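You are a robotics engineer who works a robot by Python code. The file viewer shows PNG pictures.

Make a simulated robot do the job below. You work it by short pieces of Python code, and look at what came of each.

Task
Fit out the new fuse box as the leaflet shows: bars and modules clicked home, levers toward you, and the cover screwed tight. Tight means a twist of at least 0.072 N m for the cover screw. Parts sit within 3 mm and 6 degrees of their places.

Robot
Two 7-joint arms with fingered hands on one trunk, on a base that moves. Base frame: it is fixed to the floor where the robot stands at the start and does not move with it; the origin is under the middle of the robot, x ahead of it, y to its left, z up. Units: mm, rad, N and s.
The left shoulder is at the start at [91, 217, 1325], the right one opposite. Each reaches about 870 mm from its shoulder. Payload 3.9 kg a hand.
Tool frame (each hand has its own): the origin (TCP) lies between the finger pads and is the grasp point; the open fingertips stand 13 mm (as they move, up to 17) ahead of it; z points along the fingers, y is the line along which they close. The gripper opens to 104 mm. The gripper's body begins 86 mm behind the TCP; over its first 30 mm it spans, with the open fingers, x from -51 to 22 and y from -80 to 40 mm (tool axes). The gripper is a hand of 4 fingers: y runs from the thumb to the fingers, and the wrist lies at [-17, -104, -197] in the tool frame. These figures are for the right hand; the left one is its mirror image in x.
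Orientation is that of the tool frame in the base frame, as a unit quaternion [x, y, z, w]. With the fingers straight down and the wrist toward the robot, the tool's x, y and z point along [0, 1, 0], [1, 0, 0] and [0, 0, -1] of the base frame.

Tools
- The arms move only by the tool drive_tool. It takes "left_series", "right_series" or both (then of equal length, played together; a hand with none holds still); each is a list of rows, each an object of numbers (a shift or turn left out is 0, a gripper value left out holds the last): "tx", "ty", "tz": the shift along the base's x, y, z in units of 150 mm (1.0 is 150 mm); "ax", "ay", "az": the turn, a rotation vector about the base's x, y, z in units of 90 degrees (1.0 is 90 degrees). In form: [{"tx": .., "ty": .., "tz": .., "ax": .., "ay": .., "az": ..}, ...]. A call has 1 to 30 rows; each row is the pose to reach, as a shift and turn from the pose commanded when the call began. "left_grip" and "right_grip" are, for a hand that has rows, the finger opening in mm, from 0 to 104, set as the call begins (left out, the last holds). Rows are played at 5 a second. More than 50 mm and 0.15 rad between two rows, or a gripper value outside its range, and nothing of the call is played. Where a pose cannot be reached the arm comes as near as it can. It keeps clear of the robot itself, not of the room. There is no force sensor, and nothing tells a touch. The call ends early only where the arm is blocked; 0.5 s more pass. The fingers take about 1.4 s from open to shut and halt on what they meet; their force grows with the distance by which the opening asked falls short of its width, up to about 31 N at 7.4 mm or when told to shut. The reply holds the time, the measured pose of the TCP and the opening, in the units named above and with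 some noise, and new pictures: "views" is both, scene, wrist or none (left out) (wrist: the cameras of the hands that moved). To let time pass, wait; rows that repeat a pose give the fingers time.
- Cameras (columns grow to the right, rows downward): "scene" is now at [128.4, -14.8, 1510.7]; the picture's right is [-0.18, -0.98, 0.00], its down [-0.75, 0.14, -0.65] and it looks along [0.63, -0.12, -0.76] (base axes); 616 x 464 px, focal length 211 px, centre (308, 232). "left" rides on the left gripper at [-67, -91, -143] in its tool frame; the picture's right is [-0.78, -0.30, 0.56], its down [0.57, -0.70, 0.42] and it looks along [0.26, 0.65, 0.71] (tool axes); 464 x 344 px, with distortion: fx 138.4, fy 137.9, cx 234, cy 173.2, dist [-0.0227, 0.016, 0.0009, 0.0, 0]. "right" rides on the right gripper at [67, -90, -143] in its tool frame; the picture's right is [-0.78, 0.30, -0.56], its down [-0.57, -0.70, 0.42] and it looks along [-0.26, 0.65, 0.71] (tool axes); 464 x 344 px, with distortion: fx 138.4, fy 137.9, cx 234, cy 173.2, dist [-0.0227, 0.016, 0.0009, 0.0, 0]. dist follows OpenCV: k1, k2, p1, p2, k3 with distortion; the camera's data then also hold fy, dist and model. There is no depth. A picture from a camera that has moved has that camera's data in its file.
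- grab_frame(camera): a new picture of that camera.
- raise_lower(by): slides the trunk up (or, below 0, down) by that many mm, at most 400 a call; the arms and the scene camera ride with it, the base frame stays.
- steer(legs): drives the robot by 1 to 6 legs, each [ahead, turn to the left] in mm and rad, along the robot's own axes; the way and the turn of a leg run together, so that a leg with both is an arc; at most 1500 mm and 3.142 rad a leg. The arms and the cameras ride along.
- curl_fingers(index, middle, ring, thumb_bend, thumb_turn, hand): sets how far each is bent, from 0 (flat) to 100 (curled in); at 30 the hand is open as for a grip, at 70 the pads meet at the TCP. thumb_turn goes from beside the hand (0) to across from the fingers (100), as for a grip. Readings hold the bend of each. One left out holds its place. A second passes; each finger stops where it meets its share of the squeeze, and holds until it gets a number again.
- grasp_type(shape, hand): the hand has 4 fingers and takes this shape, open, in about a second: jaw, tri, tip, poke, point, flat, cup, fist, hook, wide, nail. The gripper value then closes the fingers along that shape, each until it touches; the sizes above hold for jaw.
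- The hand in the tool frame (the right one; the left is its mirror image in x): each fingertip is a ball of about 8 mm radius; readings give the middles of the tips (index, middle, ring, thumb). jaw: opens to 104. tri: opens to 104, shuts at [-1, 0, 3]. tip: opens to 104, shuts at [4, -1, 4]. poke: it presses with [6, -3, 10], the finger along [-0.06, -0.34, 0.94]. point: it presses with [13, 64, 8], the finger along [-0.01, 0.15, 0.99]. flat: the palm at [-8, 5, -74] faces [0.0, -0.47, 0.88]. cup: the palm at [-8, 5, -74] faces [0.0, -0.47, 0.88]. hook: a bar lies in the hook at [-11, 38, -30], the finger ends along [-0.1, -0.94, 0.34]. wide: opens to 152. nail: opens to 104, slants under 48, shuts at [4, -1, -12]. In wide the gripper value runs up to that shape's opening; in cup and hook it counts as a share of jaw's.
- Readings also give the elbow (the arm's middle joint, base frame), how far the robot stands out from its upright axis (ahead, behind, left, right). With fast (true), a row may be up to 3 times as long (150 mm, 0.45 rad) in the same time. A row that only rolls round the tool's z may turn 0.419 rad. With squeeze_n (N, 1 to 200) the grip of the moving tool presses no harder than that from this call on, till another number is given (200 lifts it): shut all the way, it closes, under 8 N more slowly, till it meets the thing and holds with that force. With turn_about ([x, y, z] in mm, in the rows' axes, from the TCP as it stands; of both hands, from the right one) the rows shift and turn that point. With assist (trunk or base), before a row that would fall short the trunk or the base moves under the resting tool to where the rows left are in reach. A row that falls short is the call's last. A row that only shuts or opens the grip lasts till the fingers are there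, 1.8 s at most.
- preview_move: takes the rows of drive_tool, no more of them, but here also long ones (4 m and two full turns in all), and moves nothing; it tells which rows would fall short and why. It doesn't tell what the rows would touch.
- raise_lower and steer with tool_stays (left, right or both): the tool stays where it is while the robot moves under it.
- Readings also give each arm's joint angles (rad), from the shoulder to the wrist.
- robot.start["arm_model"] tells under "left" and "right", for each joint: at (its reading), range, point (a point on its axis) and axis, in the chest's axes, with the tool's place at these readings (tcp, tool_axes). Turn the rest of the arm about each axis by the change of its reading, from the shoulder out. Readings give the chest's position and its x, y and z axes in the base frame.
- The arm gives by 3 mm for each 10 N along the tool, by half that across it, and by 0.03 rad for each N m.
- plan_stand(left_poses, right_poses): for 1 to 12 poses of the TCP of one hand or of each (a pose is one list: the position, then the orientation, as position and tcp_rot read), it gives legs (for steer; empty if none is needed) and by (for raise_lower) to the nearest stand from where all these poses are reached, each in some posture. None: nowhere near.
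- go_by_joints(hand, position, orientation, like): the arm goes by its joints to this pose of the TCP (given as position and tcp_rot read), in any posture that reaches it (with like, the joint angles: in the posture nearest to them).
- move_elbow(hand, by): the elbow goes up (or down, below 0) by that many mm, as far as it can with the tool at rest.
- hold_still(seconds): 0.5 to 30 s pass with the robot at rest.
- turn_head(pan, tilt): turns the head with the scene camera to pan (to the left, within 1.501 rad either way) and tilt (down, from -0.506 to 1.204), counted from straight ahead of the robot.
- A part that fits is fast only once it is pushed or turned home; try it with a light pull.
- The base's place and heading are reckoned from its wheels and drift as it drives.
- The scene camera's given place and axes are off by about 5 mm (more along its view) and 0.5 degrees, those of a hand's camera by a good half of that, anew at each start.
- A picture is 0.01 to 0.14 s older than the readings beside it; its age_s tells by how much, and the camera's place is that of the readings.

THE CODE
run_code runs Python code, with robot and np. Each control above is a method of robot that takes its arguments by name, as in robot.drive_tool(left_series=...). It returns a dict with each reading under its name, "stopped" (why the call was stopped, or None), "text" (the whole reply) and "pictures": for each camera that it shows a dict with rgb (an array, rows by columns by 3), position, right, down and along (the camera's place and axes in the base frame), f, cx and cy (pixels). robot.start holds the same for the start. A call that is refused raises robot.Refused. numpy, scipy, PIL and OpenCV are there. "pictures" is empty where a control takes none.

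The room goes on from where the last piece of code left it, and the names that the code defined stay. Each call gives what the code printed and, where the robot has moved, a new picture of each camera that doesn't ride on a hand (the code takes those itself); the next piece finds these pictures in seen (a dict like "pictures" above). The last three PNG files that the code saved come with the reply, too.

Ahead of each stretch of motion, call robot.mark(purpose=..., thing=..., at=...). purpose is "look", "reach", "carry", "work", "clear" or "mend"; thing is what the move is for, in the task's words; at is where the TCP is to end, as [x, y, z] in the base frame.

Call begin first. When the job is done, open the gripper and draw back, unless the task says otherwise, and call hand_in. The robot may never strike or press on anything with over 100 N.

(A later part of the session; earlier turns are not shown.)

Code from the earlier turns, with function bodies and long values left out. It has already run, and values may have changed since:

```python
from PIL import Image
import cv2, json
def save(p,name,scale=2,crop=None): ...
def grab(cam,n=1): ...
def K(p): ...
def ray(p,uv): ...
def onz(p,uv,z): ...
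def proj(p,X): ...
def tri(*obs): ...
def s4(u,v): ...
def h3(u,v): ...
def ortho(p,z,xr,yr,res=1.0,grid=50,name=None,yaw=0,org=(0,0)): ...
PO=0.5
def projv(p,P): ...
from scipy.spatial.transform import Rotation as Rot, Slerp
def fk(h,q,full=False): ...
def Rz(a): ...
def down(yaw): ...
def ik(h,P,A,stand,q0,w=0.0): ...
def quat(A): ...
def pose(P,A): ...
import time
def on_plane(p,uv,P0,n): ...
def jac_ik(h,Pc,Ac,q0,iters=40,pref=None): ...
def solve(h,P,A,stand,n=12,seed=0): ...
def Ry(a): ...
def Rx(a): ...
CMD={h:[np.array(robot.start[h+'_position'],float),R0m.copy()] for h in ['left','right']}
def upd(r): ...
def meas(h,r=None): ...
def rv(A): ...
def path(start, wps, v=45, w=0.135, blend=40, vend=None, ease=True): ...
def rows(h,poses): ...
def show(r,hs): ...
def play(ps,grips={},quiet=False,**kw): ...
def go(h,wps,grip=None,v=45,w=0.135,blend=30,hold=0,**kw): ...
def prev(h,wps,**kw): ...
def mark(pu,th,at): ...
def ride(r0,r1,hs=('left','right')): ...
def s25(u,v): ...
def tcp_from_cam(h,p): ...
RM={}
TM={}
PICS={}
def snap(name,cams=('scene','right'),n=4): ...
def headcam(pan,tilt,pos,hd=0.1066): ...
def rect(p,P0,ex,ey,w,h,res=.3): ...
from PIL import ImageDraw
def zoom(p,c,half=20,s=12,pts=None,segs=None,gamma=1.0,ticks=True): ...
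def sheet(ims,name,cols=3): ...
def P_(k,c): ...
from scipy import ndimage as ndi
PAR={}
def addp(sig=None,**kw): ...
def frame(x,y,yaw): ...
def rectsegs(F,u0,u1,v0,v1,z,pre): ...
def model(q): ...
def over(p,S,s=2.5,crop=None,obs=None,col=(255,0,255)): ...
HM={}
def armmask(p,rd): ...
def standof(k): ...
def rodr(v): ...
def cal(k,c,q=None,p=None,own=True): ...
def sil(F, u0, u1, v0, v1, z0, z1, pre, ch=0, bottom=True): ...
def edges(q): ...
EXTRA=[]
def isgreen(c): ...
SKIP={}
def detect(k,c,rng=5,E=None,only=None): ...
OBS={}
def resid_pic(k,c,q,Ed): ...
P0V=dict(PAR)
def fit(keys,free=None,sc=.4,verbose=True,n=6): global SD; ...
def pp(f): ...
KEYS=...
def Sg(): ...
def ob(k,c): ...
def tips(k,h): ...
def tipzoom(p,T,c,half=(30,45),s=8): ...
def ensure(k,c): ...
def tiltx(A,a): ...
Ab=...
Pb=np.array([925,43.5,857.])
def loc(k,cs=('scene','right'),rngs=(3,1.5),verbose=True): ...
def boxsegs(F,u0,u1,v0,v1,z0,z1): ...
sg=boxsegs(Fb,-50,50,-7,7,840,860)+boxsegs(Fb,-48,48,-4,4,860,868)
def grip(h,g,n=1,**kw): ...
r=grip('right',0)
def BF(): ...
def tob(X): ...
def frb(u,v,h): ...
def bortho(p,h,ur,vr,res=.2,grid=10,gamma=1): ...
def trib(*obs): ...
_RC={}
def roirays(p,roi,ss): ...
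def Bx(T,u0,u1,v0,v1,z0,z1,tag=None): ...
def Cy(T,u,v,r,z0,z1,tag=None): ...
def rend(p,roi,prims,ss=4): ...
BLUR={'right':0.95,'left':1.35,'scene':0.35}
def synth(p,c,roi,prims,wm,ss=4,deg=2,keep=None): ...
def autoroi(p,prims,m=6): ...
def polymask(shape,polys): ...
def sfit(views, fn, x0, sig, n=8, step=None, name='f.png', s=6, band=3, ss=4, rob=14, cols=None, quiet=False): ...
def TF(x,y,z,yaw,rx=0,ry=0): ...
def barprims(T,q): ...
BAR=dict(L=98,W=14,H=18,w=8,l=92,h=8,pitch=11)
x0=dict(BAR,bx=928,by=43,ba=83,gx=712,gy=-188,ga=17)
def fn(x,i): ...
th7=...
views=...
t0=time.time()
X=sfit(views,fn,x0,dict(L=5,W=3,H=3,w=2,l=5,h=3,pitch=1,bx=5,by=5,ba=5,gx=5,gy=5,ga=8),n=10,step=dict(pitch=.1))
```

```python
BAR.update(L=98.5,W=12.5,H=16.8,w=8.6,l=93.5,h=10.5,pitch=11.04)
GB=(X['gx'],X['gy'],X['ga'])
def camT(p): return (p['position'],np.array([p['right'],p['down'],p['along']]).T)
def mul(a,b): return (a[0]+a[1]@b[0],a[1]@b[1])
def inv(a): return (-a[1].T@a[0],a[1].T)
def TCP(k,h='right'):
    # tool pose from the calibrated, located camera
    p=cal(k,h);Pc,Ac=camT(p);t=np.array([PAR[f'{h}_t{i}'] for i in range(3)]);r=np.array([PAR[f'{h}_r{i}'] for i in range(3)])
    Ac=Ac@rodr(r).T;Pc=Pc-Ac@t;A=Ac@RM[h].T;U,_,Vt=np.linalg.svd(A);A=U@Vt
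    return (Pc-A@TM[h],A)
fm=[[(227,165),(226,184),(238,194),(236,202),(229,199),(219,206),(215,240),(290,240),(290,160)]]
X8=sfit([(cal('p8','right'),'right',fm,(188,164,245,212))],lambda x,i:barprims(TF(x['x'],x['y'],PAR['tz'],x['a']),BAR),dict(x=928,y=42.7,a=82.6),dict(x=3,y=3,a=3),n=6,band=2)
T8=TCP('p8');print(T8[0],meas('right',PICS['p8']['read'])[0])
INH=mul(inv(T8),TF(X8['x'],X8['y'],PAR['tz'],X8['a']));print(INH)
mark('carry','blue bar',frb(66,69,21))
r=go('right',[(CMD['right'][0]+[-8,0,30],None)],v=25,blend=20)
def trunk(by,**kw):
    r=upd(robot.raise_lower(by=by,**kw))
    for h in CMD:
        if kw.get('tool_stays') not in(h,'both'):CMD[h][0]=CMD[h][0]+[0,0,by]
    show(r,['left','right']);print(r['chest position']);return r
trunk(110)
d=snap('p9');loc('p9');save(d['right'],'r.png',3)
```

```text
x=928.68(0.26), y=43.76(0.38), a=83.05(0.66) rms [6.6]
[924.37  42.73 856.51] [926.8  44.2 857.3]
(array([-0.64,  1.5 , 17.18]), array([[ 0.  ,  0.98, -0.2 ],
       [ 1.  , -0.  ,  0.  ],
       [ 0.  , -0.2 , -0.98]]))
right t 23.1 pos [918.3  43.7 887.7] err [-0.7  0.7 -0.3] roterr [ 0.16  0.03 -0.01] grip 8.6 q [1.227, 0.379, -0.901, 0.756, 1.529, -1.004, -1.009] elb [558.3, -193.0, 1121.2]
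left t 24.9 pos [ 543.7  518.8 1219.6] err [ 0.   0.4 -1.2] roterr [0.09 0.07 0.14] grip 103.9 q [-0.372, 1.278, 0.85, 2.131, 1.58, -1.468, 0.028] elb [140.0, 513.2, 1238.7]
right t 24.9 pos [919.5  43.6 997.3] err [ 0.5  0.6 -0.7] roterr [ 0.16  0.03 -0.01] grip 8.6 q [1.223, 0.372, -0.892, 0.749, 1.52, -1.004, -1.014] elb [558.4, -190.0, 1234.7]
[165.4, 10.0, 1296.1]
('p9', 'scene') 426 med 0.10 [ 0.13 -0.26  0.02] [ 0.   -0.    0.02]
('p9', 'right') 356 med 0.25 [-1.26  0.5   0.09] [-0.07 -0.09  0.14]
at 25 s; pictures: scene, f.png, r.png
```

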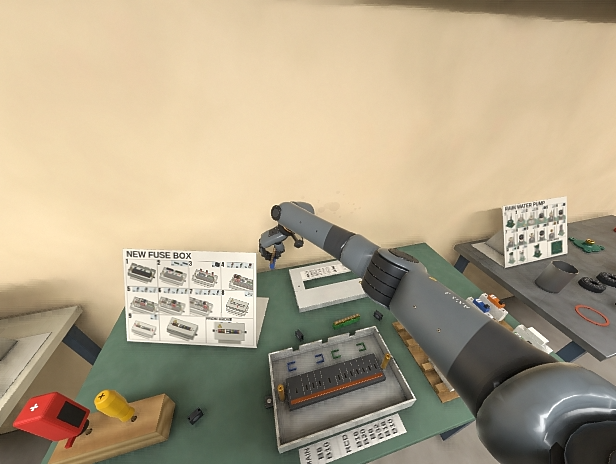

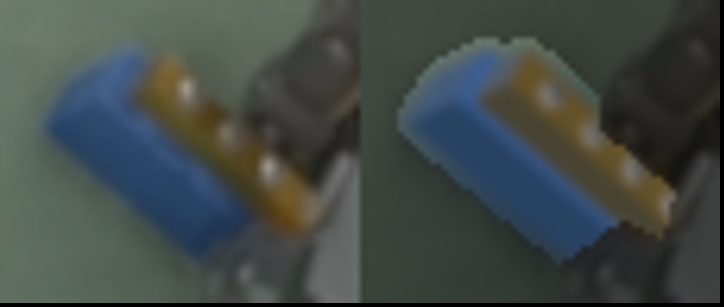

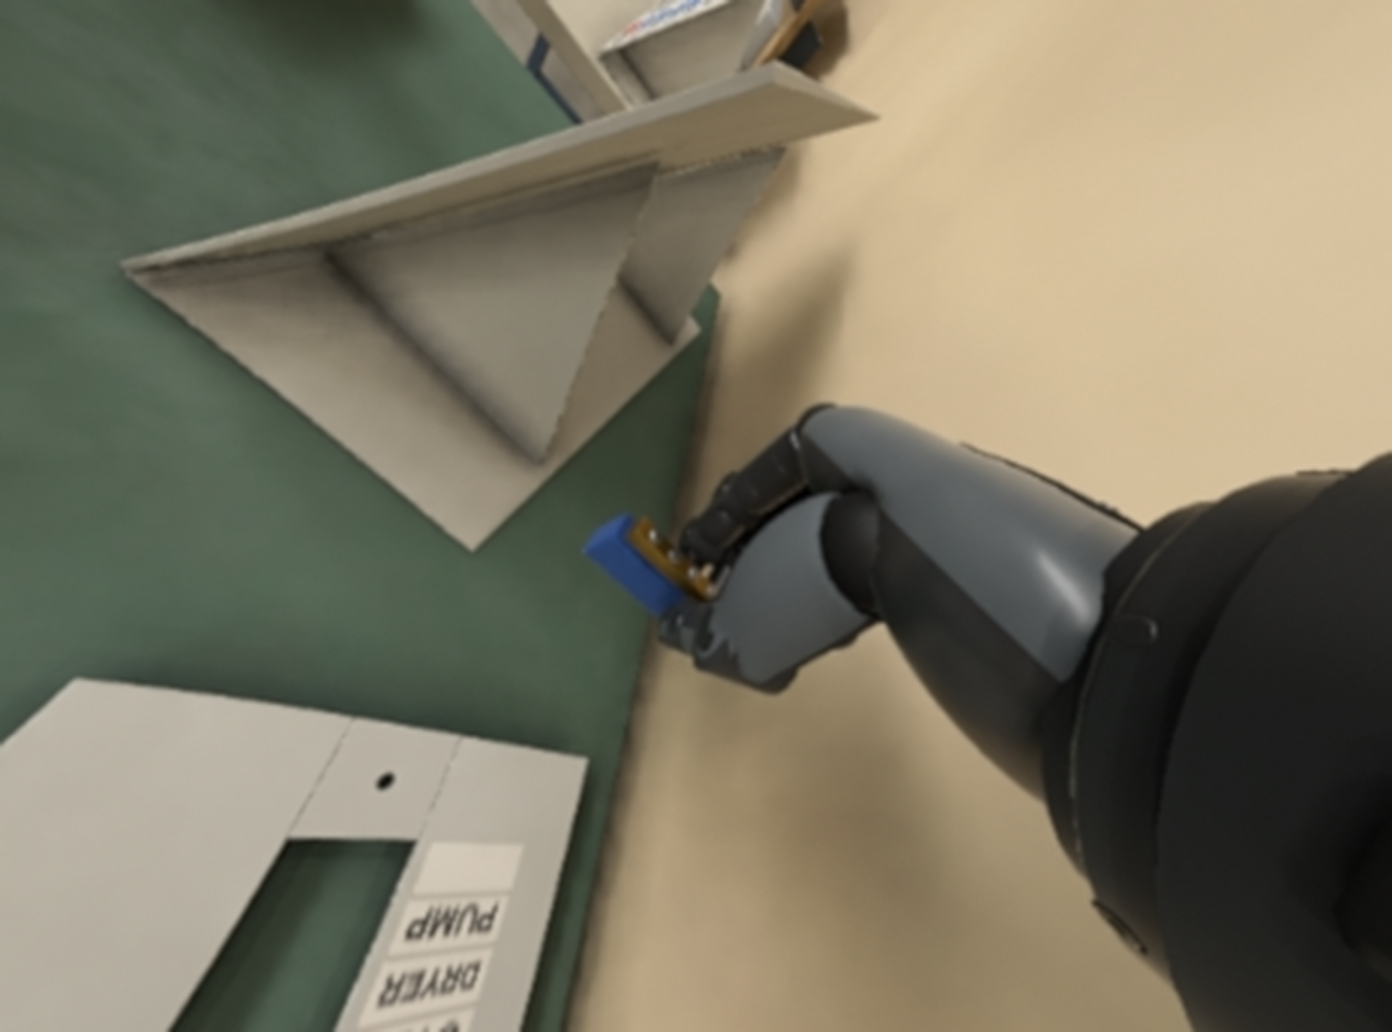

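```python
for k in ['p7','p8','p9']:
    SKIP[(k,'right')]=['leaf']
    h='right';P,A=tcp_from_cam(h,PICS[k][h]);P2,A2=meas(h,PICS[k]['read']);print(k,P-P2,np.degrees(rv(A@A2.T)))
def tplane(p,T,x,yr=(-70,70),zr=(-110,30),res=.2,grid=10,gamma=.6):
    ys=np.arange(yr[1],yr[0],-res);zs=np.arange(zr[0],zr[1],res);Z,Yy=np.meshgrid(zs,ys,indexing='ij')
    P=T[0]+np.stack([np.full(Z.shape,x),Yy,Z],-1).reshape(-1,3)@T[1].T
    uv=projv(p,P).reshape(Z.shape+(2,)).astype(np.float32);im=cv2.remap(p['rgb'],uv[...,0]-PO,uv[...,1]-PO,cv2.INTER_CUBIC)
    im=Image.fromarray((255*(im/255.)**gamma).astype(np.uint8));dr=ImageDraw.Draw(im,'RGBA')
    for z in np.arange(zr[0],zr[1],grid): y=(z-zr[0])/res;dr.line([(0,y),(im.width,y)],fill=(255,255,0,70));dr.text((2,y-11),'%g'%z,fill=(255,0,255))
    for v in np.arange(yr[0],yr[1],grid): x_=(yr[1]-v)/res;dr.line([(x_,0),(x_,im.height)],fill=(255,255,0,70));dr.text((x_+2,1),'%g'%v,fill=(255,0,255))
    return im
sheet([tplane(cal(k,'scene'),meas('right',PICS[k]['read']),8) for k in ['p8','p9']],'z.png')
```

```text
p7 [-0.73  1.09  0.12] [-0.05 -0.02 -0.15]
p8 [-2.38 -0.78 -0.05] [0.03 0.07 0.05]
p9 [-0.31  0.68 -0.75] [-0.   -0.07  0.07]
at 25 s; pictures: z.png
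```

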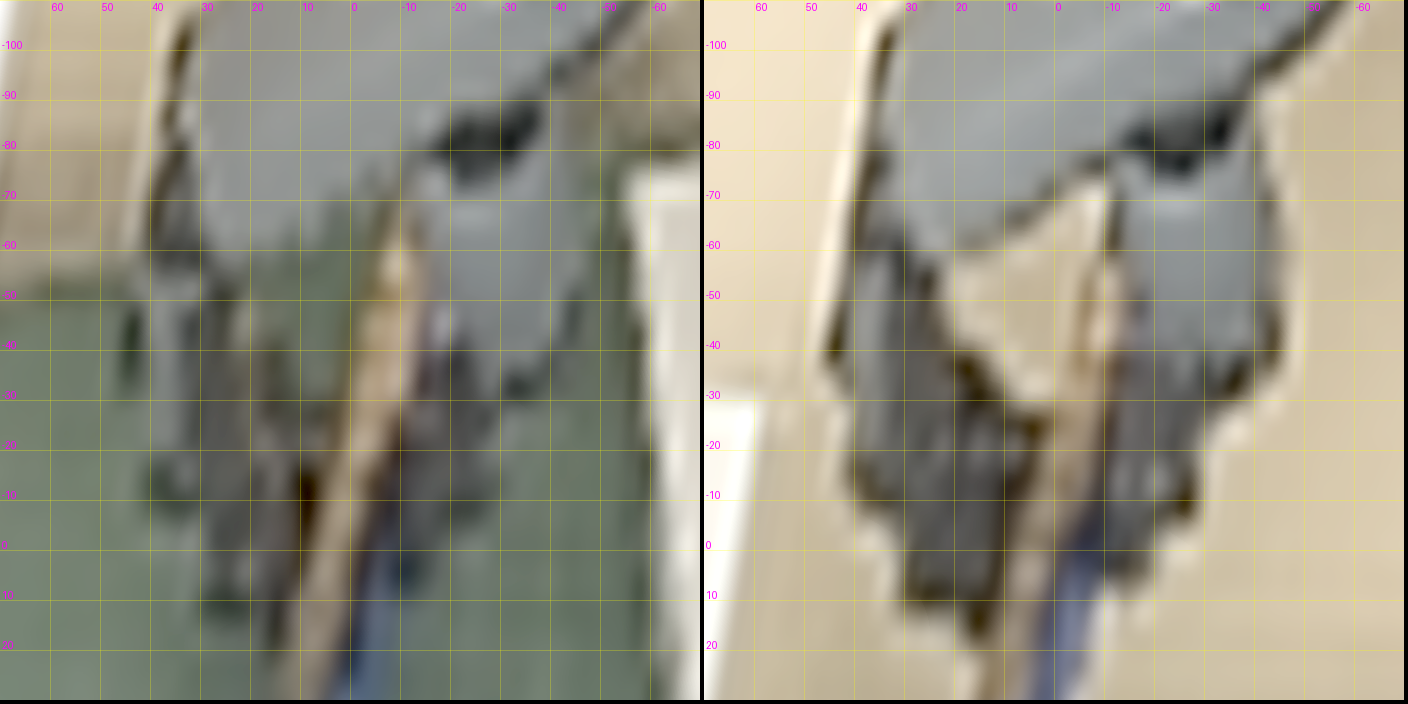

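```python
def BT(u,v,h,yaw=0): return (frb(u,v,h),Rz(PAR['byaw']+yaw))
INH=(np.array([-0.5,0.3,17.2]),INH[1])
Tt=mul(BT(66,69,4,180),inv(INH));print(Tt)
st=(165.4,10,6.1,1296)
for o in solve('right',Tt[0],Tt[1],st,16)[:6]: print(*o)
Amid=down(130)@Ry(-12)
wp=[((800,-25,985),Amid),(Tt[0]+[25,0,85],Tt[1]),(Tt[0]+[0,0,45],Tt[1]),(Tt[0],Tt[1])]
r=prev('right',wp)
```

```text
(array([605.13, -36.83, 860.56]), array([[ 0.11, -0.99, -0.03],
       [-0.97, -0.11,  0.2 ],
       [-0.2 ,  0.  , -0.98]]))
0.5592125995795645 [ 1.05  0.75 -1.4   1.6   1.91 -1.45 -2.28] [ 528.2  -307.71 1210.45]
0.5440529042369446 [ 1.05  0.72 -1.52  1.22 -1.18  1.46  0.5 ] [ 528.9  -298.77 1202.88]
0.45811032975404076 [ 0.93  0.73 -1.25  1.6   1.79 -1.55 -2.25] [ 513.58 -312.07 1182.02]
0.39997086975630913 [ 0.86  0.71 -1.17  1.6   1.73 -1.61 -2.24] [ 504.59 -312.37 1166.07]
0.3808581258203423 [ 0.84  0.7  -1.14  1.6   1.71 -1.63 -2.23] [ 501.6  -312.09 1160.95]
0.26716764069000365 [ 0.75  0.6  -0.99  1.19 -1.62  1.74  0.55] [ 487.92 -296.69 1131.41]
18 every row is in reach
right fingertips at the last pose, as now bent (base frame): [[595.0, -45.0, 855.0], [594.0, -27.0, 860.0], [608.0, -20.0, 929.0], [618.0, -35.0, 858.0]]
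at 25 s; pictures: scene
```

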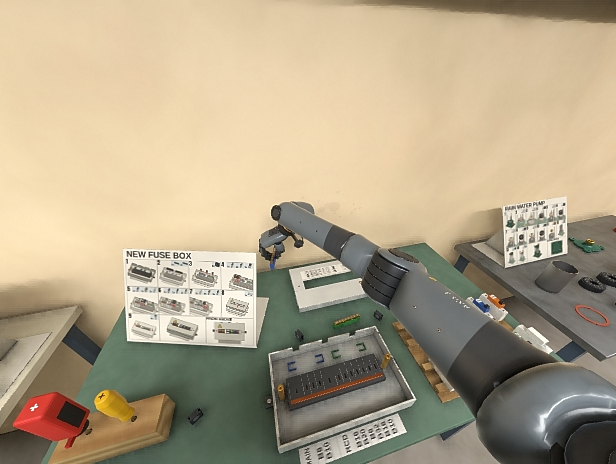

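```python
mark('carry','blue bar',Tt[0])
r=go('right',[((800,-25,985),Amid),(Tt[0]+[20,0,90],Tt[1]),(Tt[0]+[-2,0,32],Tt[1],25)])
d=snap('p10');SKIP[('p10','right')]=['leaf'];loc('p10')
over(cal('p10','right'),Sg(),3,obs=ob('p10','right')).save('a.png')
save(d['scene'],'s.png',5,(230,250,450,420))
print(TCP('p10')[0])
```

```text
right t 29.0 pos [602.6 -37.2 892.9] err [-0.53 -0.37  0.34] roterr [ 0.13  0.09 -0.05] grip 8.5 q [0.805, 0.719, -1.033, 1.684, 1.703, -1.707, -2.171] elb [493.9, -321.9, 1156.8]
('p10', 'scene') 386 med 0.10 [ 0.03 -0.11 -0.1 ] [0.02 0.01 0.01]
('p10', 'right') 84 med 0.07 [ 1.37  0.39 -0.6 ] [-0.01  0.07 -0.07]
[602.28 -35.89 893.69]
at 29 s; pictures: scene, a.png, s.png
```

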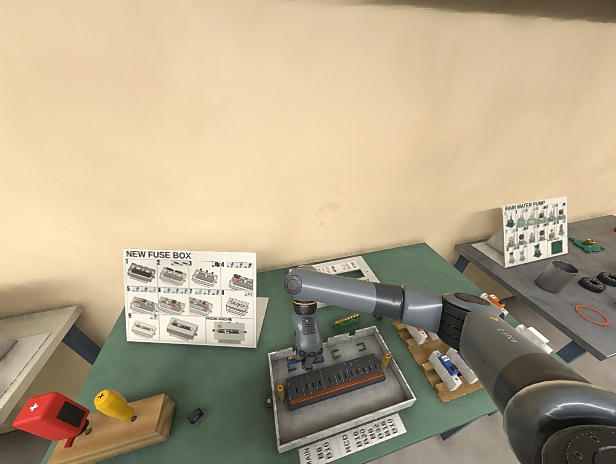

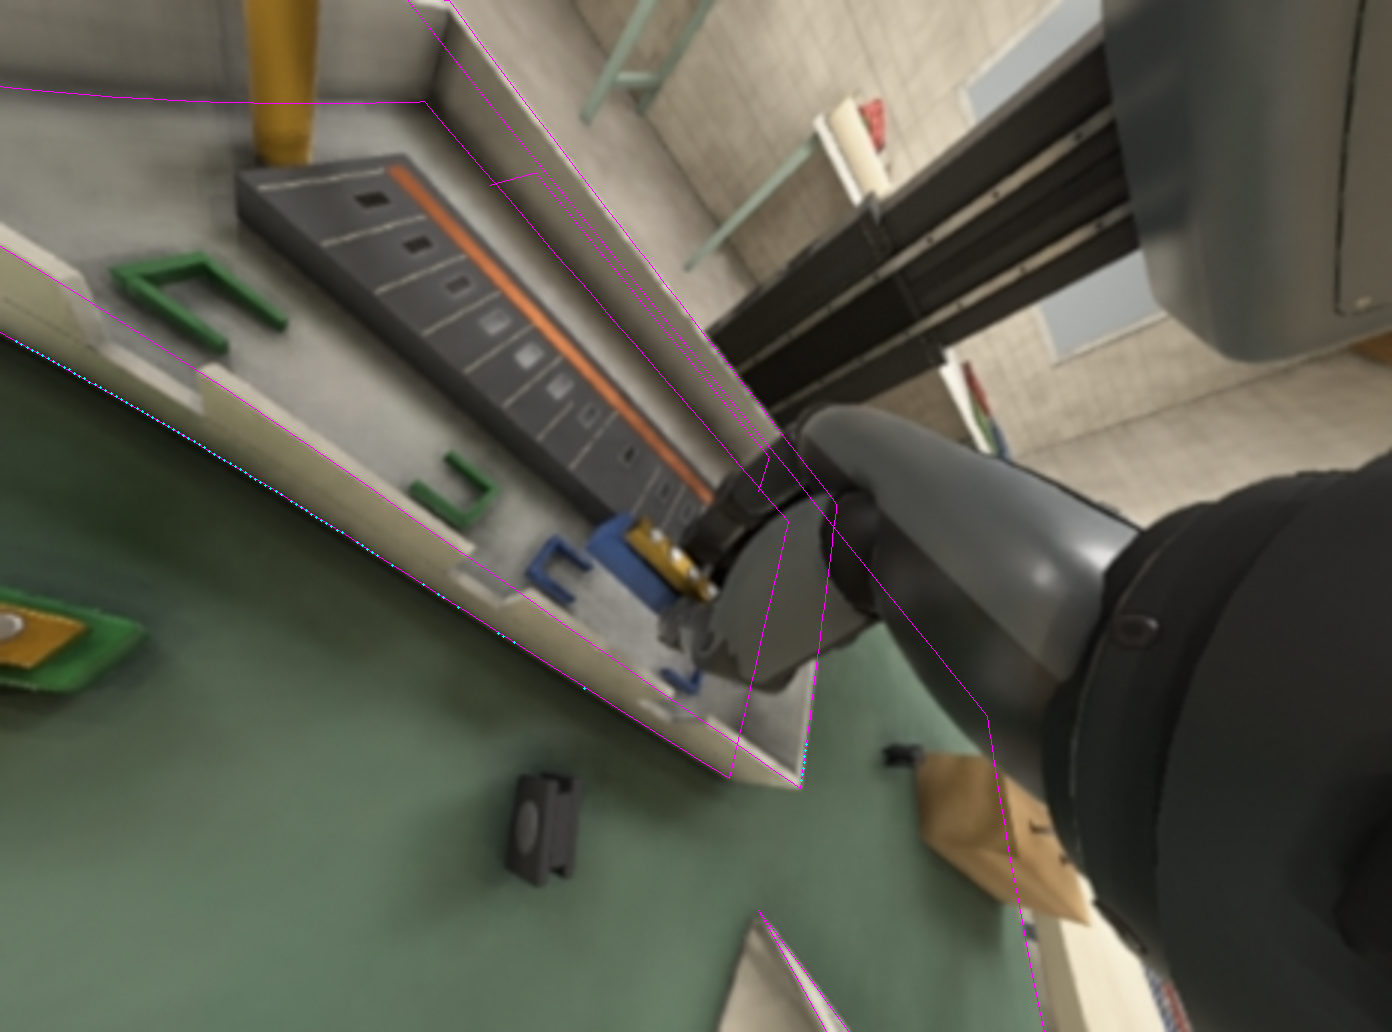

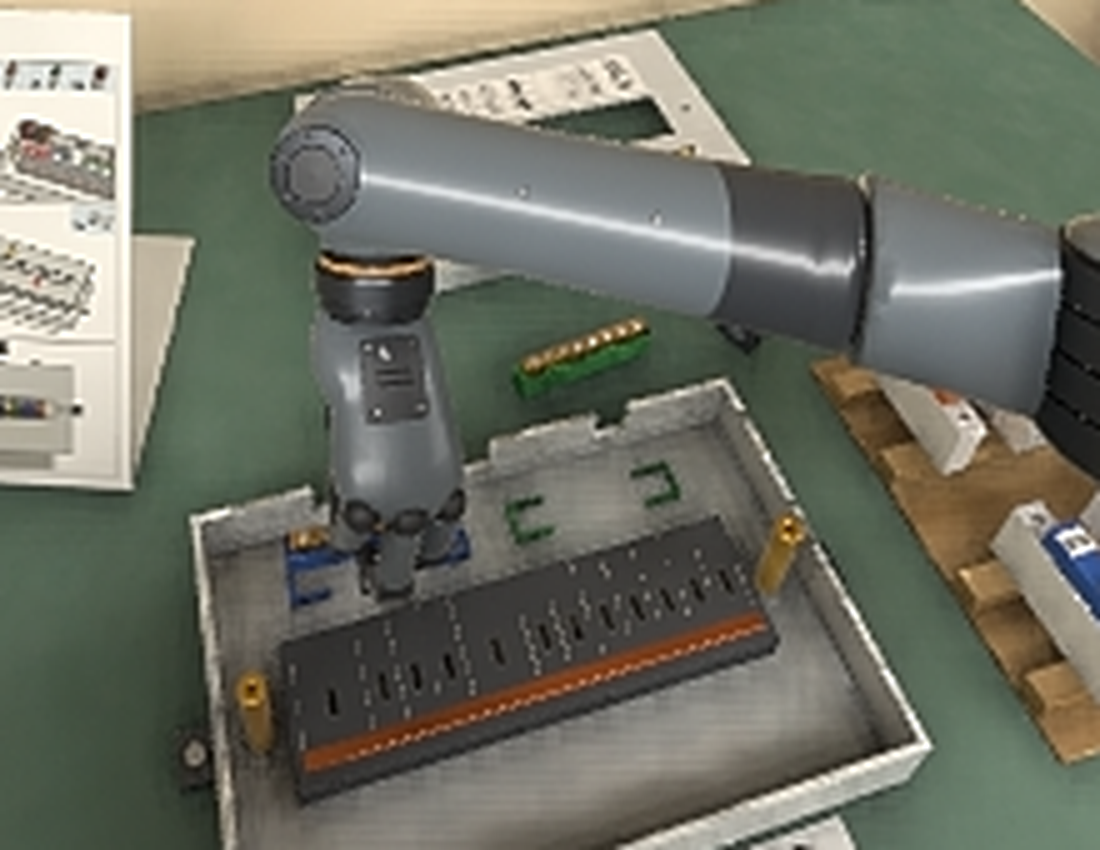

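```python
print('rail BR corner',trib(('p10','right',h3(238,175)),('p2','right',h3(409,556)),('p6','scene',(80+905/3,200+400/3))))
print('last mark',trib(('p10','right',h3(372,199)),('p2','right',h3(358,573))))
print('RCD mark',trib(('p10','right',h3(628,454)),('p2','right',h3(146,463))))
sheet([bortho(cal(k,c),16,(-45,45),(-160,160),.22,gamma=.7) for k,c in [('p10','right'),('p2','right'),('p6','scene')]],'o.png',1)
```

```text
rail BR corner (array([  31.26, -134.3 ,   20.31]), [0.5, 1.5, 1.1])
last mark (array([   0.23, -118.5 ,   23.61]), [1.1, 1.1])
RCD mark (array([ 0.32, 17.33, 22.92]), [0.6, 0.6])
at 29 s; pictures: o.png
```

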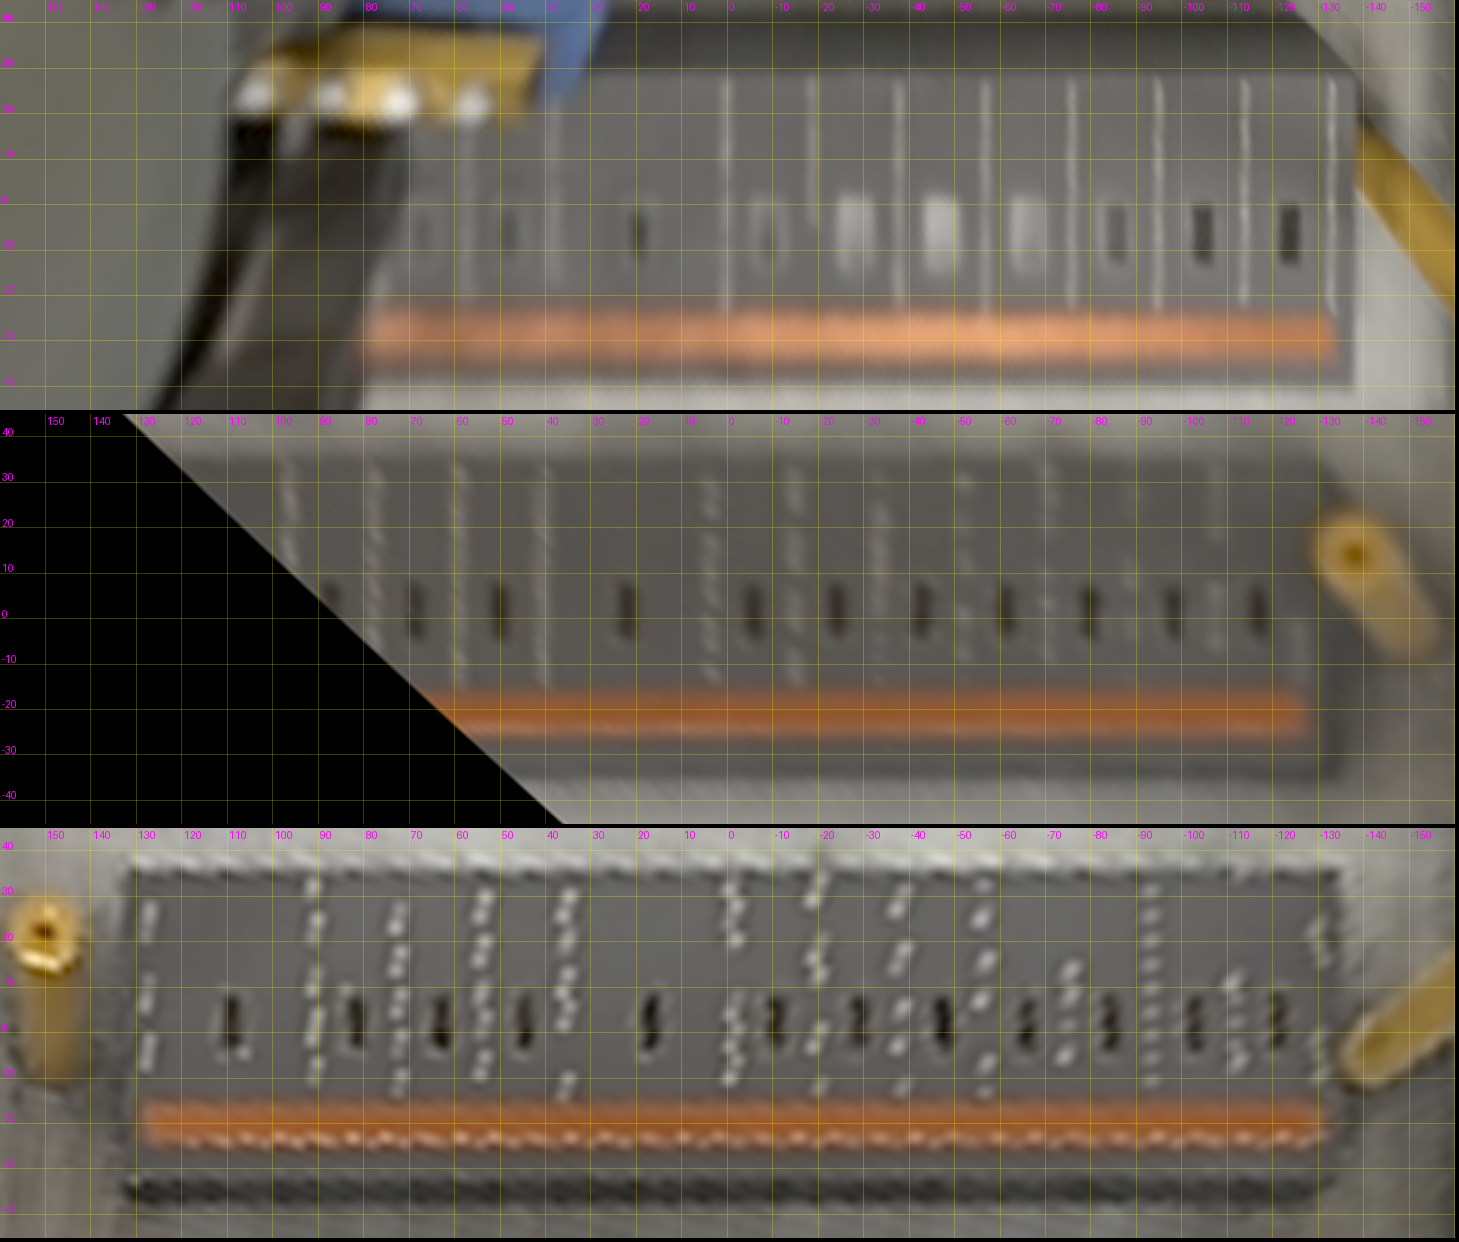

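```python
addp(3,rz=22,ru=0,rD=66,rW=263,rv=0,ou=-22,oD=9,oW=255,oz=22.5,ku=66,kw=18.5,kv0=16.8,kv1=121,kz=6,kv=0,pv=146,pu=0,pr=6,pz=66);addp(.3,pitch=18.2)
for n_ in 'rz ru rD rW rv ou oD oW oz ku kw kv0 kv1 kz kv pv pu pr pz pitch'.split(): P0V[n_]=PAR[n_]
LINES=[0,2,3,4,5,7,8,9,10,11,12,13,14]
def inner(q):
    F=frame(q['bx'],q['by'],q['byaw']);tz=q['tz'];U=F(1,0,0)-F(0,0,0);V=F(0,1,0)-F(0,0,0);E=[];z=tz+q['rz']
    for k in LINES:
        v=q['rv']+(7-k)*q['pitch'];E.append((f'rg{k}',F(-14,v,z),F(29,v,z),V,None,(.33,.33,.33)))
    E+=[(e[0],e[1],e[2],-e[3],e[4],(.33,.33,.33)) for e in sil(F,q['ru']-q['rD']/2,q['ru']+q['rD']/2,q['rv']-q['rW']/2,q['rv']+q['rW']/2,0,z,'rail',bottom=False)]
    E+=[(e[0],e[1],e[2],e[3],None,(1,0,-.6)) for e in sil(F,q['ou']-q['oD']/2,q['ou']+q['oD']/2,q['rv']-q['oW']/2,q['rv']+q['oW']/2,z+.4,z+.4,'or')]
    z=tz+q['kz'];w=q['kw']/2;ch=(1,0,0)
    for s,nm in[(1,'b'),(-1,'g')]:
        for j,(v,dv) in enumerate([(q['kv0'],1),(q['kv1'],-1)]):
            a=q['kv']+s*v;b=a+s*dv*22
            E+=[(f'dk{nm}{j}e',F(q['ku']-w+1,a,z),F(q['ku']+w-1,a,z),V,None,ch),(f'dk{nm}{j}f',F(q['ku']-w,a+s*dv*2,z),F(q['ku']-w,b,z),U,None,ch),(f'dk{nm}{j}r',F(q['ku']+w,a+s*dv*2,z),F(q['ku']+w,b,z),U,None,ch)]
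    return E
EXTRA[:]=[inner]
def occluded(p,X):
    # box walls, rail and whatever is listed in SOLIDS
    o=p['position'];d=X-o;T=BT(0,0,0);oc=np.zeros(len(X),bool)
    S=[Bx(T,-100,-97,-170,170,0,45),Bx(T,97,100,-170,170,0,45),Bx(T,-100,100,167,170,0,45),Bx(T,-100,100,-170,-167,0,45),Bx(T,-32,32,-130,130,0,PAR['rz']-1.5),Bx(T,-6,6,140,152,0,66),Bx(T,-6,6,-152,-140,0,66)]+p.get('solids',[])
    for _,c,A,hs,_ in S:
        oo=A.T@(o-c);dd=d@A;dd[np.abs(dd)<1e-9]=1e-9;t1=(-hs-oo)/dd;t2=(hs-oo)/dd;tn=np.minimum(t1,t2).max(1);tf=np.maximum(t1,t2).min(1)
        oc|=(tn<tf)&(tn>0)&(tn<1-5/np.linalg.norm(d,axis=1))
    return oc
def detect(k,c,rng=5,E=None,only=None):
    ensure(k,c);p=cal(k,c);p['solids']=PICS[k].get('solids',[]);img=p['rgb'].astype(np.float32);H,W=img.shape[:2]
    key=('mask',c)
    if key not in PICS[k]: PICS[k][key]=HM[c] if c!='scene' else armmask(PICS[k][c],PICS[k].get('read'))
    mask=PICS[k][key];out={}
    for nm,a,b,inw,cond,ch in (E or edges(PAR)):
        if any(nm.startswith(s) for s in SKIP.get(k,[])+SKIP.get((k,c),[])+PICS[k].get('skip',[])):continue
        if only and not any(nm.startswith(s) for s in only):continue
        if cond is not None and (p['position']-a)@cond<0: continue
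        ridge=nm[:2] in('rg','dk');ins=ridge or nm[:2] in('or','ra')
        dist=np.linalg.norm((a+b)/2-p['position'])
        if ridge and c!='scene' and dist>(420 if c=='right' else 300):continue
        if nm.startswith('leaf') and (p['position']-a)@np.array([-.85,.17,.5])<20:continue
        Ln=np.linalg.norm(b-a);t=np.linspace(0,1,400);X=a+t[:,None]*(b-a)
        ok=((X-p['position'])@p['along']>0.4*np.linalg.norm(X-p['position'],axis=1))
        if ok.sum()<5:continue
        t=t[ok];uv=projv(p,X[ok]);s=np.r_[0,np.cumsum(np.linalg.norm(np.diff(uv,axis=0),axis=1))]
        if s[-1]<6:continue
        t=np.interp(np.arange(2.,s[-1]-2.,1.5 if ridge else 2.),s,t);X=a+t[:,None]*(b-a);uv=projv(p,X)
        T=projv(p,X+(b-a)/Ln)-uv;T/=np.linalg.norm(T,axis=1)[:,None];N=np.c_[-T[:,1],T[:,0]]
        N*=np.sign(np.sum((projv(p,X+inw)-uv)*N,1))[:,None]
        ok=(uv[:,0]>4)&(uv[:,0]<W-4)&(uv[:,1]>4)&(uv[:,1]<H-4)
        if not nm.startswith('box'): ok&=~occluded(p,X)&~occluded(p,X+3*inw)&~occluded(p,X-3*inw+[0,0,2]) if ridge else ~occluded(p,X)
        t,uv,N,T=t[ok],uv[ok],N[ok],T[ok]
        if not len(t):continue
        ok=mask[uv[:,1].astype(int),uv[:,0].astype(int)]==0;t,uv,N,T=t[ok],uv[ok],N[ok],T[ok]
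        if len(t)<2:continue
        rg_=min(rng,2) if ins else rng
        o=np.arange(-rg_-4,rg_+4.01,.125);pr=0
        for dt in(-.7,0,.7):
            g=(uv[:,None]+o[None,:,None]*N[:,None]+dt*T[:,None]-PO).astype(np.float32)
            pr=pr+cv2.remap(img,g[...,0],g[...,1],cv2.INTER_CUBIC,borderMode=cv2.BORDER_REPLICATE)/3
        sig=pr[...,ch] if np.isscalar(ch) else pr@np.array(ch,np.float32)
        if ridge:
            sg=7 if nm[:2]=='rg' else 10
            gr=ndi.gaussian_filter1d(sig-sig.mean(1,keepdims=True),sg,axis=1,order=2)*64*(-1 if nm[:2]=='rg' else 1)
        else: gr=ndi.gaussian_filter1d(sig,4,axis=1,order=1)*8
        gr2=gr*(np.abs(o)<=rg_)
        need=nm[:3] in('box','cov','win','str','tab') or nm=='leafBot'
        if need: gr2=gr2*np.roll(isgreen(pr),20,1)
        j=gr2.argmax(1);I=np.arange(len(t));j=np.clip(j,1,len(o)-2)
        y0,y1,y2=gr[I,j-1],gr[I,j],gr[I,j+1];ok=(gr2[I,j]>(7 if need else 1.5 if ridge else 4))&(y1>=y0)&(y1>=y2)
        d=o[j]+.125*np.clip(.5*(y0-y2)/(y0-2*y1+y2-1e-9),-1,1)
        if ok.sum()>=2: out[nm]=(t[ok],(uv+d[:,None]*N)[ok],N[ok])
    return out
# blend the given hand-camera pose with the TCP reading (two noisy measures of one pose)
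def blend(k):
    d=PICS[k]
    for h in['left','right']:
        if h in d and d.get('read') and 'raw' not in d[h]:
            p=d[h];p['raw']={a:np.array(p[a]) for a in['position','right','down','along']}
            P1,A1=tcp_from_cam(h,p);P2,A2=meas(h,d['read'])
            if np.linalg.norm(P1-P2)>6: print('mismatch',k,h,P1-P2);continue
            P=(P1+P2)/2;A=Rot.from_rotvec(rv(A2@A1.T)/2).as_matrix()@A1;Ac=A@RM[h]
            p.update(position=P+A@TM[h],right=Ac[:,0],down=Ac[:,1],along=Ac[:,2])
for k in PICS: blend(k)
m=HM['right'].copy();cv2.fillPoly(m,[np.array([(190,182),(208,166),(240,185),(225,212)])],1)
for k in['p9','p10']:PICS[k][('mask','right')]=m
SKIP[('p10','scene')]=['dkb']
for n_ in PAR:
    if n_[0]=='p' and n_[1].isdigit(): PAR[n_]=0;P0V[n_]=0
def refit(rs=((3,1),(2,.5),(1.5,.35)),keys=None):
    keys=keys or KEYS
    for rng,sc in rs:
        for kc in keys: OBS[kc]=detect(*kc,rng)
        fit(keys,sc=sc,n=3,verbose=(rng==rs[-1][0]))
    pp(lambda n:'_' not in n);pp(lambda n:n.split('_')[0] in('scene','left','right') or n[:2]=='st' and '_' in n)
refit()
for k,c in KEYS:
    if c!='scene':print(k,c,np.array([PAR[f'{k}{c}_t{i}'] for i in range(3)]),np.array([PAR[f'{k}{c}_r{i}'] for i in range(3)]))
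over(cal('p10','right'),Sg(),5,(0,0,290,280),obs=ob('p10','right')).save('a.png')
```

```text
{'p0s': (630, 0.11), 'p0l': (685, 0.12), 'p0r': (569, 0.14), 'p1l': (497, 0.22), 'p2s': (830, 0.11), 'p2l': (511, 0.14), 'p2r': (755, 0.08), 'p3s': (791, 0.11), 'p3r': (658, 0.14), 'p4s': (835, 0.1), 'p4l': (434, 0.14), 'p4r': (519, 0.13), 'p5s': (407, 0.1), 'p6s': (908, 0.1), 'p7s': (752, 0.11), 'p7r': (256, 0.09), 'p8s': (697, 0.09), 'p8r': (179, 0.07), 'p9s': (781, 0.09), 'p9r': (259, 0.15), 'p10s': (679, 0.09), 'p10r': (542, 0.09)}
tz=840.16(1.28), bx=547.22(0.38), by=-109.42(0.41), bD=200.32(0.27), bW=341.15(0.43), bH=45.15(0.26), cx=896.70(0.57), cy=-191.87(0.53), cD=199.54(0.45), cW=339.96(0.52), cH=26.11(0.31), wu=0.44(0.14), wD=47.42(0.22), wW=256.32(0.43), su0=-140.49(0.18), su1=-94.06(29.99), sW=255.80(0.34), sv=-0.04(0.12), tu0=-159.45(0.27), tu1=478.44(0.63), tv0=-677.52(1.09), tv1=681.49(0.84), lx=710.22(0.62), ly=321.22(0.62), lW=421.78(0.58), lH=301.40(0.39), ou=-22.38(0.08), oD=8.90(0.10), oz=22.50(3.00), oW=257.11(0.95), ru=0.18(0.11), rD=67.47(0.21), rW=267.60(0.38), rz=21.31(0.23), byaw=6.34(0.07), cyaw=6.72(0.08), lyaw=-11.09(0.08), ltilt=30.24(0.06), tyaw=6.28(0.07), lz=4.35(0.28), ct=4.27(0.33), rv=0.16(0.09), ku=66.52(0.11), kw=18.35(0.10), kv0=15.85(0.10), kv1=120.18(0.19), kz=5.45(0.23), kv=0.14(0.12), pv=146.00(3.00), pu=0.00(3.00), pr=6.00(3.00), pz=66.00(3.00), pitch=18.28(0.02)
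scene_t0=3.44(0.68), scene_r0=-0.47(0.05), scene_t1=-0.09(1.01), scene_r1=-0.29(0.06), scene_t2=15.59(1.04), scene_r2=0.16(0.05), scene_f=-0.0045, scene_k=-0.0013, left_t0=-2.25(1.01), left_r0=-0.06(0.07), left_t1=3.00(0.91), left_r1=0.12(0.07), left_t2=-2.08(1.25), left_r2=-0.21(0.07), left_f=0.0037, left_k=-0.0023, right_t0=2.96(0.85), right_r0=0.08(0.06), right_t1=3.73(0.58), right_r1=-0.03(0.05), right_t2=5.81(0.93), right_r2=-0.08(0.06), right_f=-0.0013, right_k=-0.0013, st0_x=1.32(0.60), st0_y=-1.21(0.61), st0_a=-0.10(0.05)
p0 left [ 0.3  -0.04 -0.32] [ 0.02 -0.02 -0.01]
p0 right [-0.09 -0.08  0.11] [-0.   -0.03 -0.03]
p1 left [-0.18 -0.15  0.11] [ 0.01  0.02 -0.04]
p2 left [0.14 0.03 0.36] [ 0.02 -0.    0.01]
p2 right [ 0.18  0.25 -0.12] [-0.02 -0.   -0.02]
p3 right [ 0.34 -0.15  0.27] [-0.03 -0.01 -0.  ]
p4 left [-0.39  0.33 -0.26] [-0.05  0.01  0.02]
p4 right [ 0.4  -0.57  0.63] [-0.05 -0.09  0.04]
p7 right [ 0.05 -0.25 -0.3 ] [-0.02  0.05 -0.01]
p8 right [-0.26  0.27 -0.65] [-0.01  0.02  0.07]
p9 right [-0.54  0.57 -0.07] [ 0.13 -0.06  0.06]
p10 right [0.07 0.17 0.45] [ 0.    0.11 -0.1 ]
at 29 s; pictures: a.png
```

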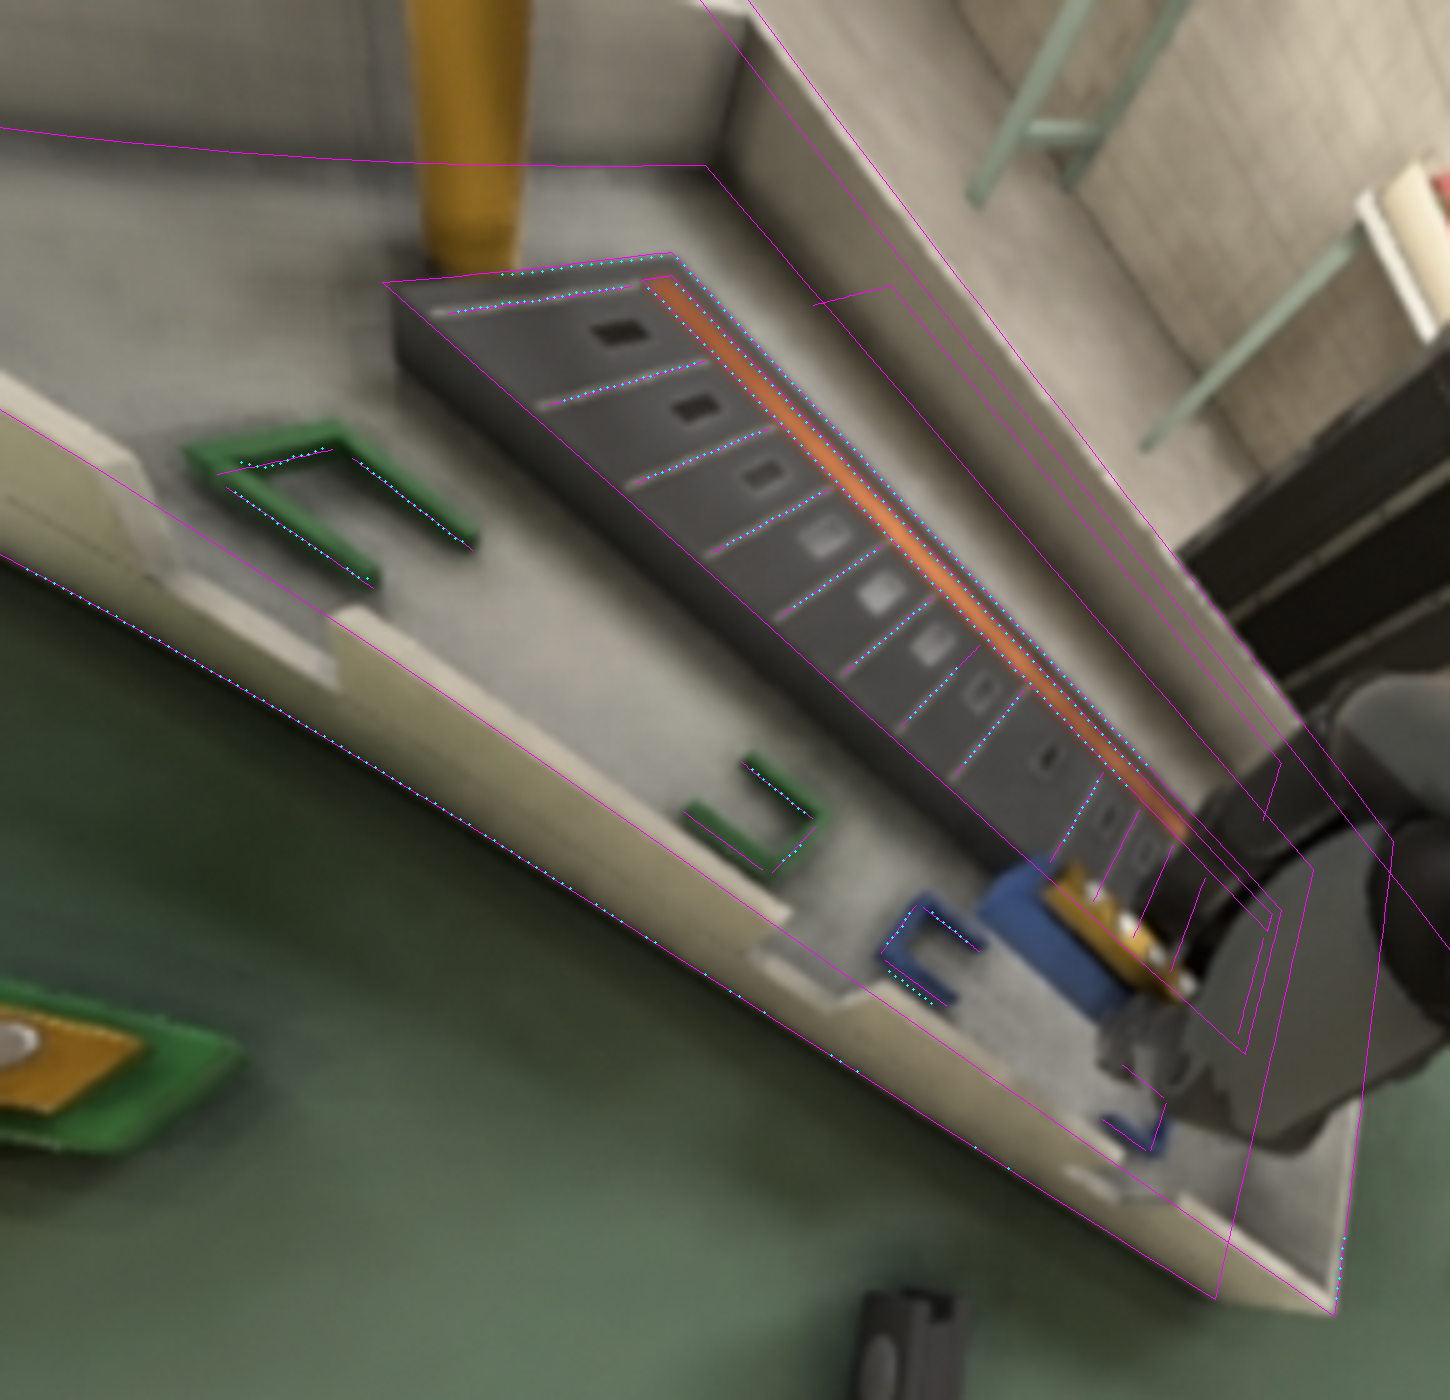

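```python
def clip(T,q,s,j,tag):
    vc=s*q['vc']+q['v0'];d=(1 if j else -1);e=vc+d*q['hl'];w=q['iw']/2;u=q['uc'];t=q['t'];f=q['fl'];h=q['top']
    return [Bx(T,u-w-t,u+w+t,e,e+d*t,f,h,tag),Bx(T,u-w-t,u-w,e,e-d*q['al'],f,h,tag),Bx(T,u+w,u+w+t,e,e-d*q['al'],f,h,tag)]
T0=BT(0,0,0)
CL=dict(vc=68,v0=0,hl=51,iw=15.5,uc=66.3,t=3,fl=3.5,top=8,al=20)
vw=[('p10',-1,0,None),('p10',-1,1,[[(125,160),(125,200),(160,200),(160,184)]]),('p4',1,1,None),('p3',1,1,None),('p3',1,0,None),('p2',1,0,None),('p2',-1,1,None),('p2',-1,0,None)]
vw[0]=('p10',-1,0,[[(20,75),(20,140),(80,140),(72,120),(50,112),(30,92)]])
views=[(cal(k,'right'),'right',m) for k,s,j,m in vw]
XC=sfit(views,lambda x,i:clip(T0,x,vw[i][1],vw[i][2],'c'),CL,dict(vc=1,v0=1,hl=1,iw=1,uc=1,t=.5,fl=1,top=1,al=2),n=6,band=2,cols=2,name=None)
def tloc(x): return (np.array([x['x'],x['y'],x['z']]),Rx(x['rx'])@Ry(x['ry'])@Rz(x['rz'])@INH[1])
T8=TCP('p8');T10=TCP('p10');T9=TCP('p9')
print(T8[0],T10[0],meas('right')[0])
x0=dict(x=-.5,y=.3,z=17.2,rx=0,ry=0,rz=0)
fm10=fm+[[(188,164),(188,172),(215,172),(215,164)],[(170,176),(170,212),(200,212),(196,190),(194,180)]]
views=[(cal('p8','right'),'right',fm,(188,164,245,212)),(cal('p9','right'),'right',fm+[[(215,203),(245,150),(245,212)]],(188,164,245,212)),(cal('p10','right'),'right',fm10,(188,164,245,212))]
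for z in [16.2,17.2]:
    x0['z']=z
    XB=sfit(views,lambda x,i:barprims(mul([T8,T9,T10][i],tloc(x)),BAR),x0,dict(x=2,y=2,rx=2,rz=1,ry=1),n=6,band=2,step=dict(rx=1,ry=.6,rz=.6))
    b=mul(T8,tloc(XB));print(b[0],np.degrees(rv(b[1])))
```

```text
vc=68.47(0.10), v0=0.23(0.07), hl=50.35(0.11), iw=15.39(0.11), uc=66.52(0.09), t=2.86(0.09), fl=1.16(0.25), top=11.03(0.22), al=19.66(0.14) rms [7.0, 8.4, 9.6, 5.0, 6.4, 3.8, 5.1, 3.5]
[925.29  43.14 857.44] [602.02 -36.53 892.58] [602.6 -37.2 892.9]
x=-0.72(0.30), y=-0.45(0.34), rx=0.79(0.63), rz=0.20(0.48), ry=1.15(0.48) rms [6.7, 6.0, 12.1]
[929.26  42.26 841.73] [ 0.39  1.36 82.67]
x=-0.90(0.30), y=-0.23(0.31), rx=0.13(0.58), rz=0.72(0.46), ry=0.64(0.44) rms [6.8, 6.2, 12.0]
[929.66  42.43 840.79] [ 0.51  0.37 82.3 ]
at 29 s; pictures: f.png
```

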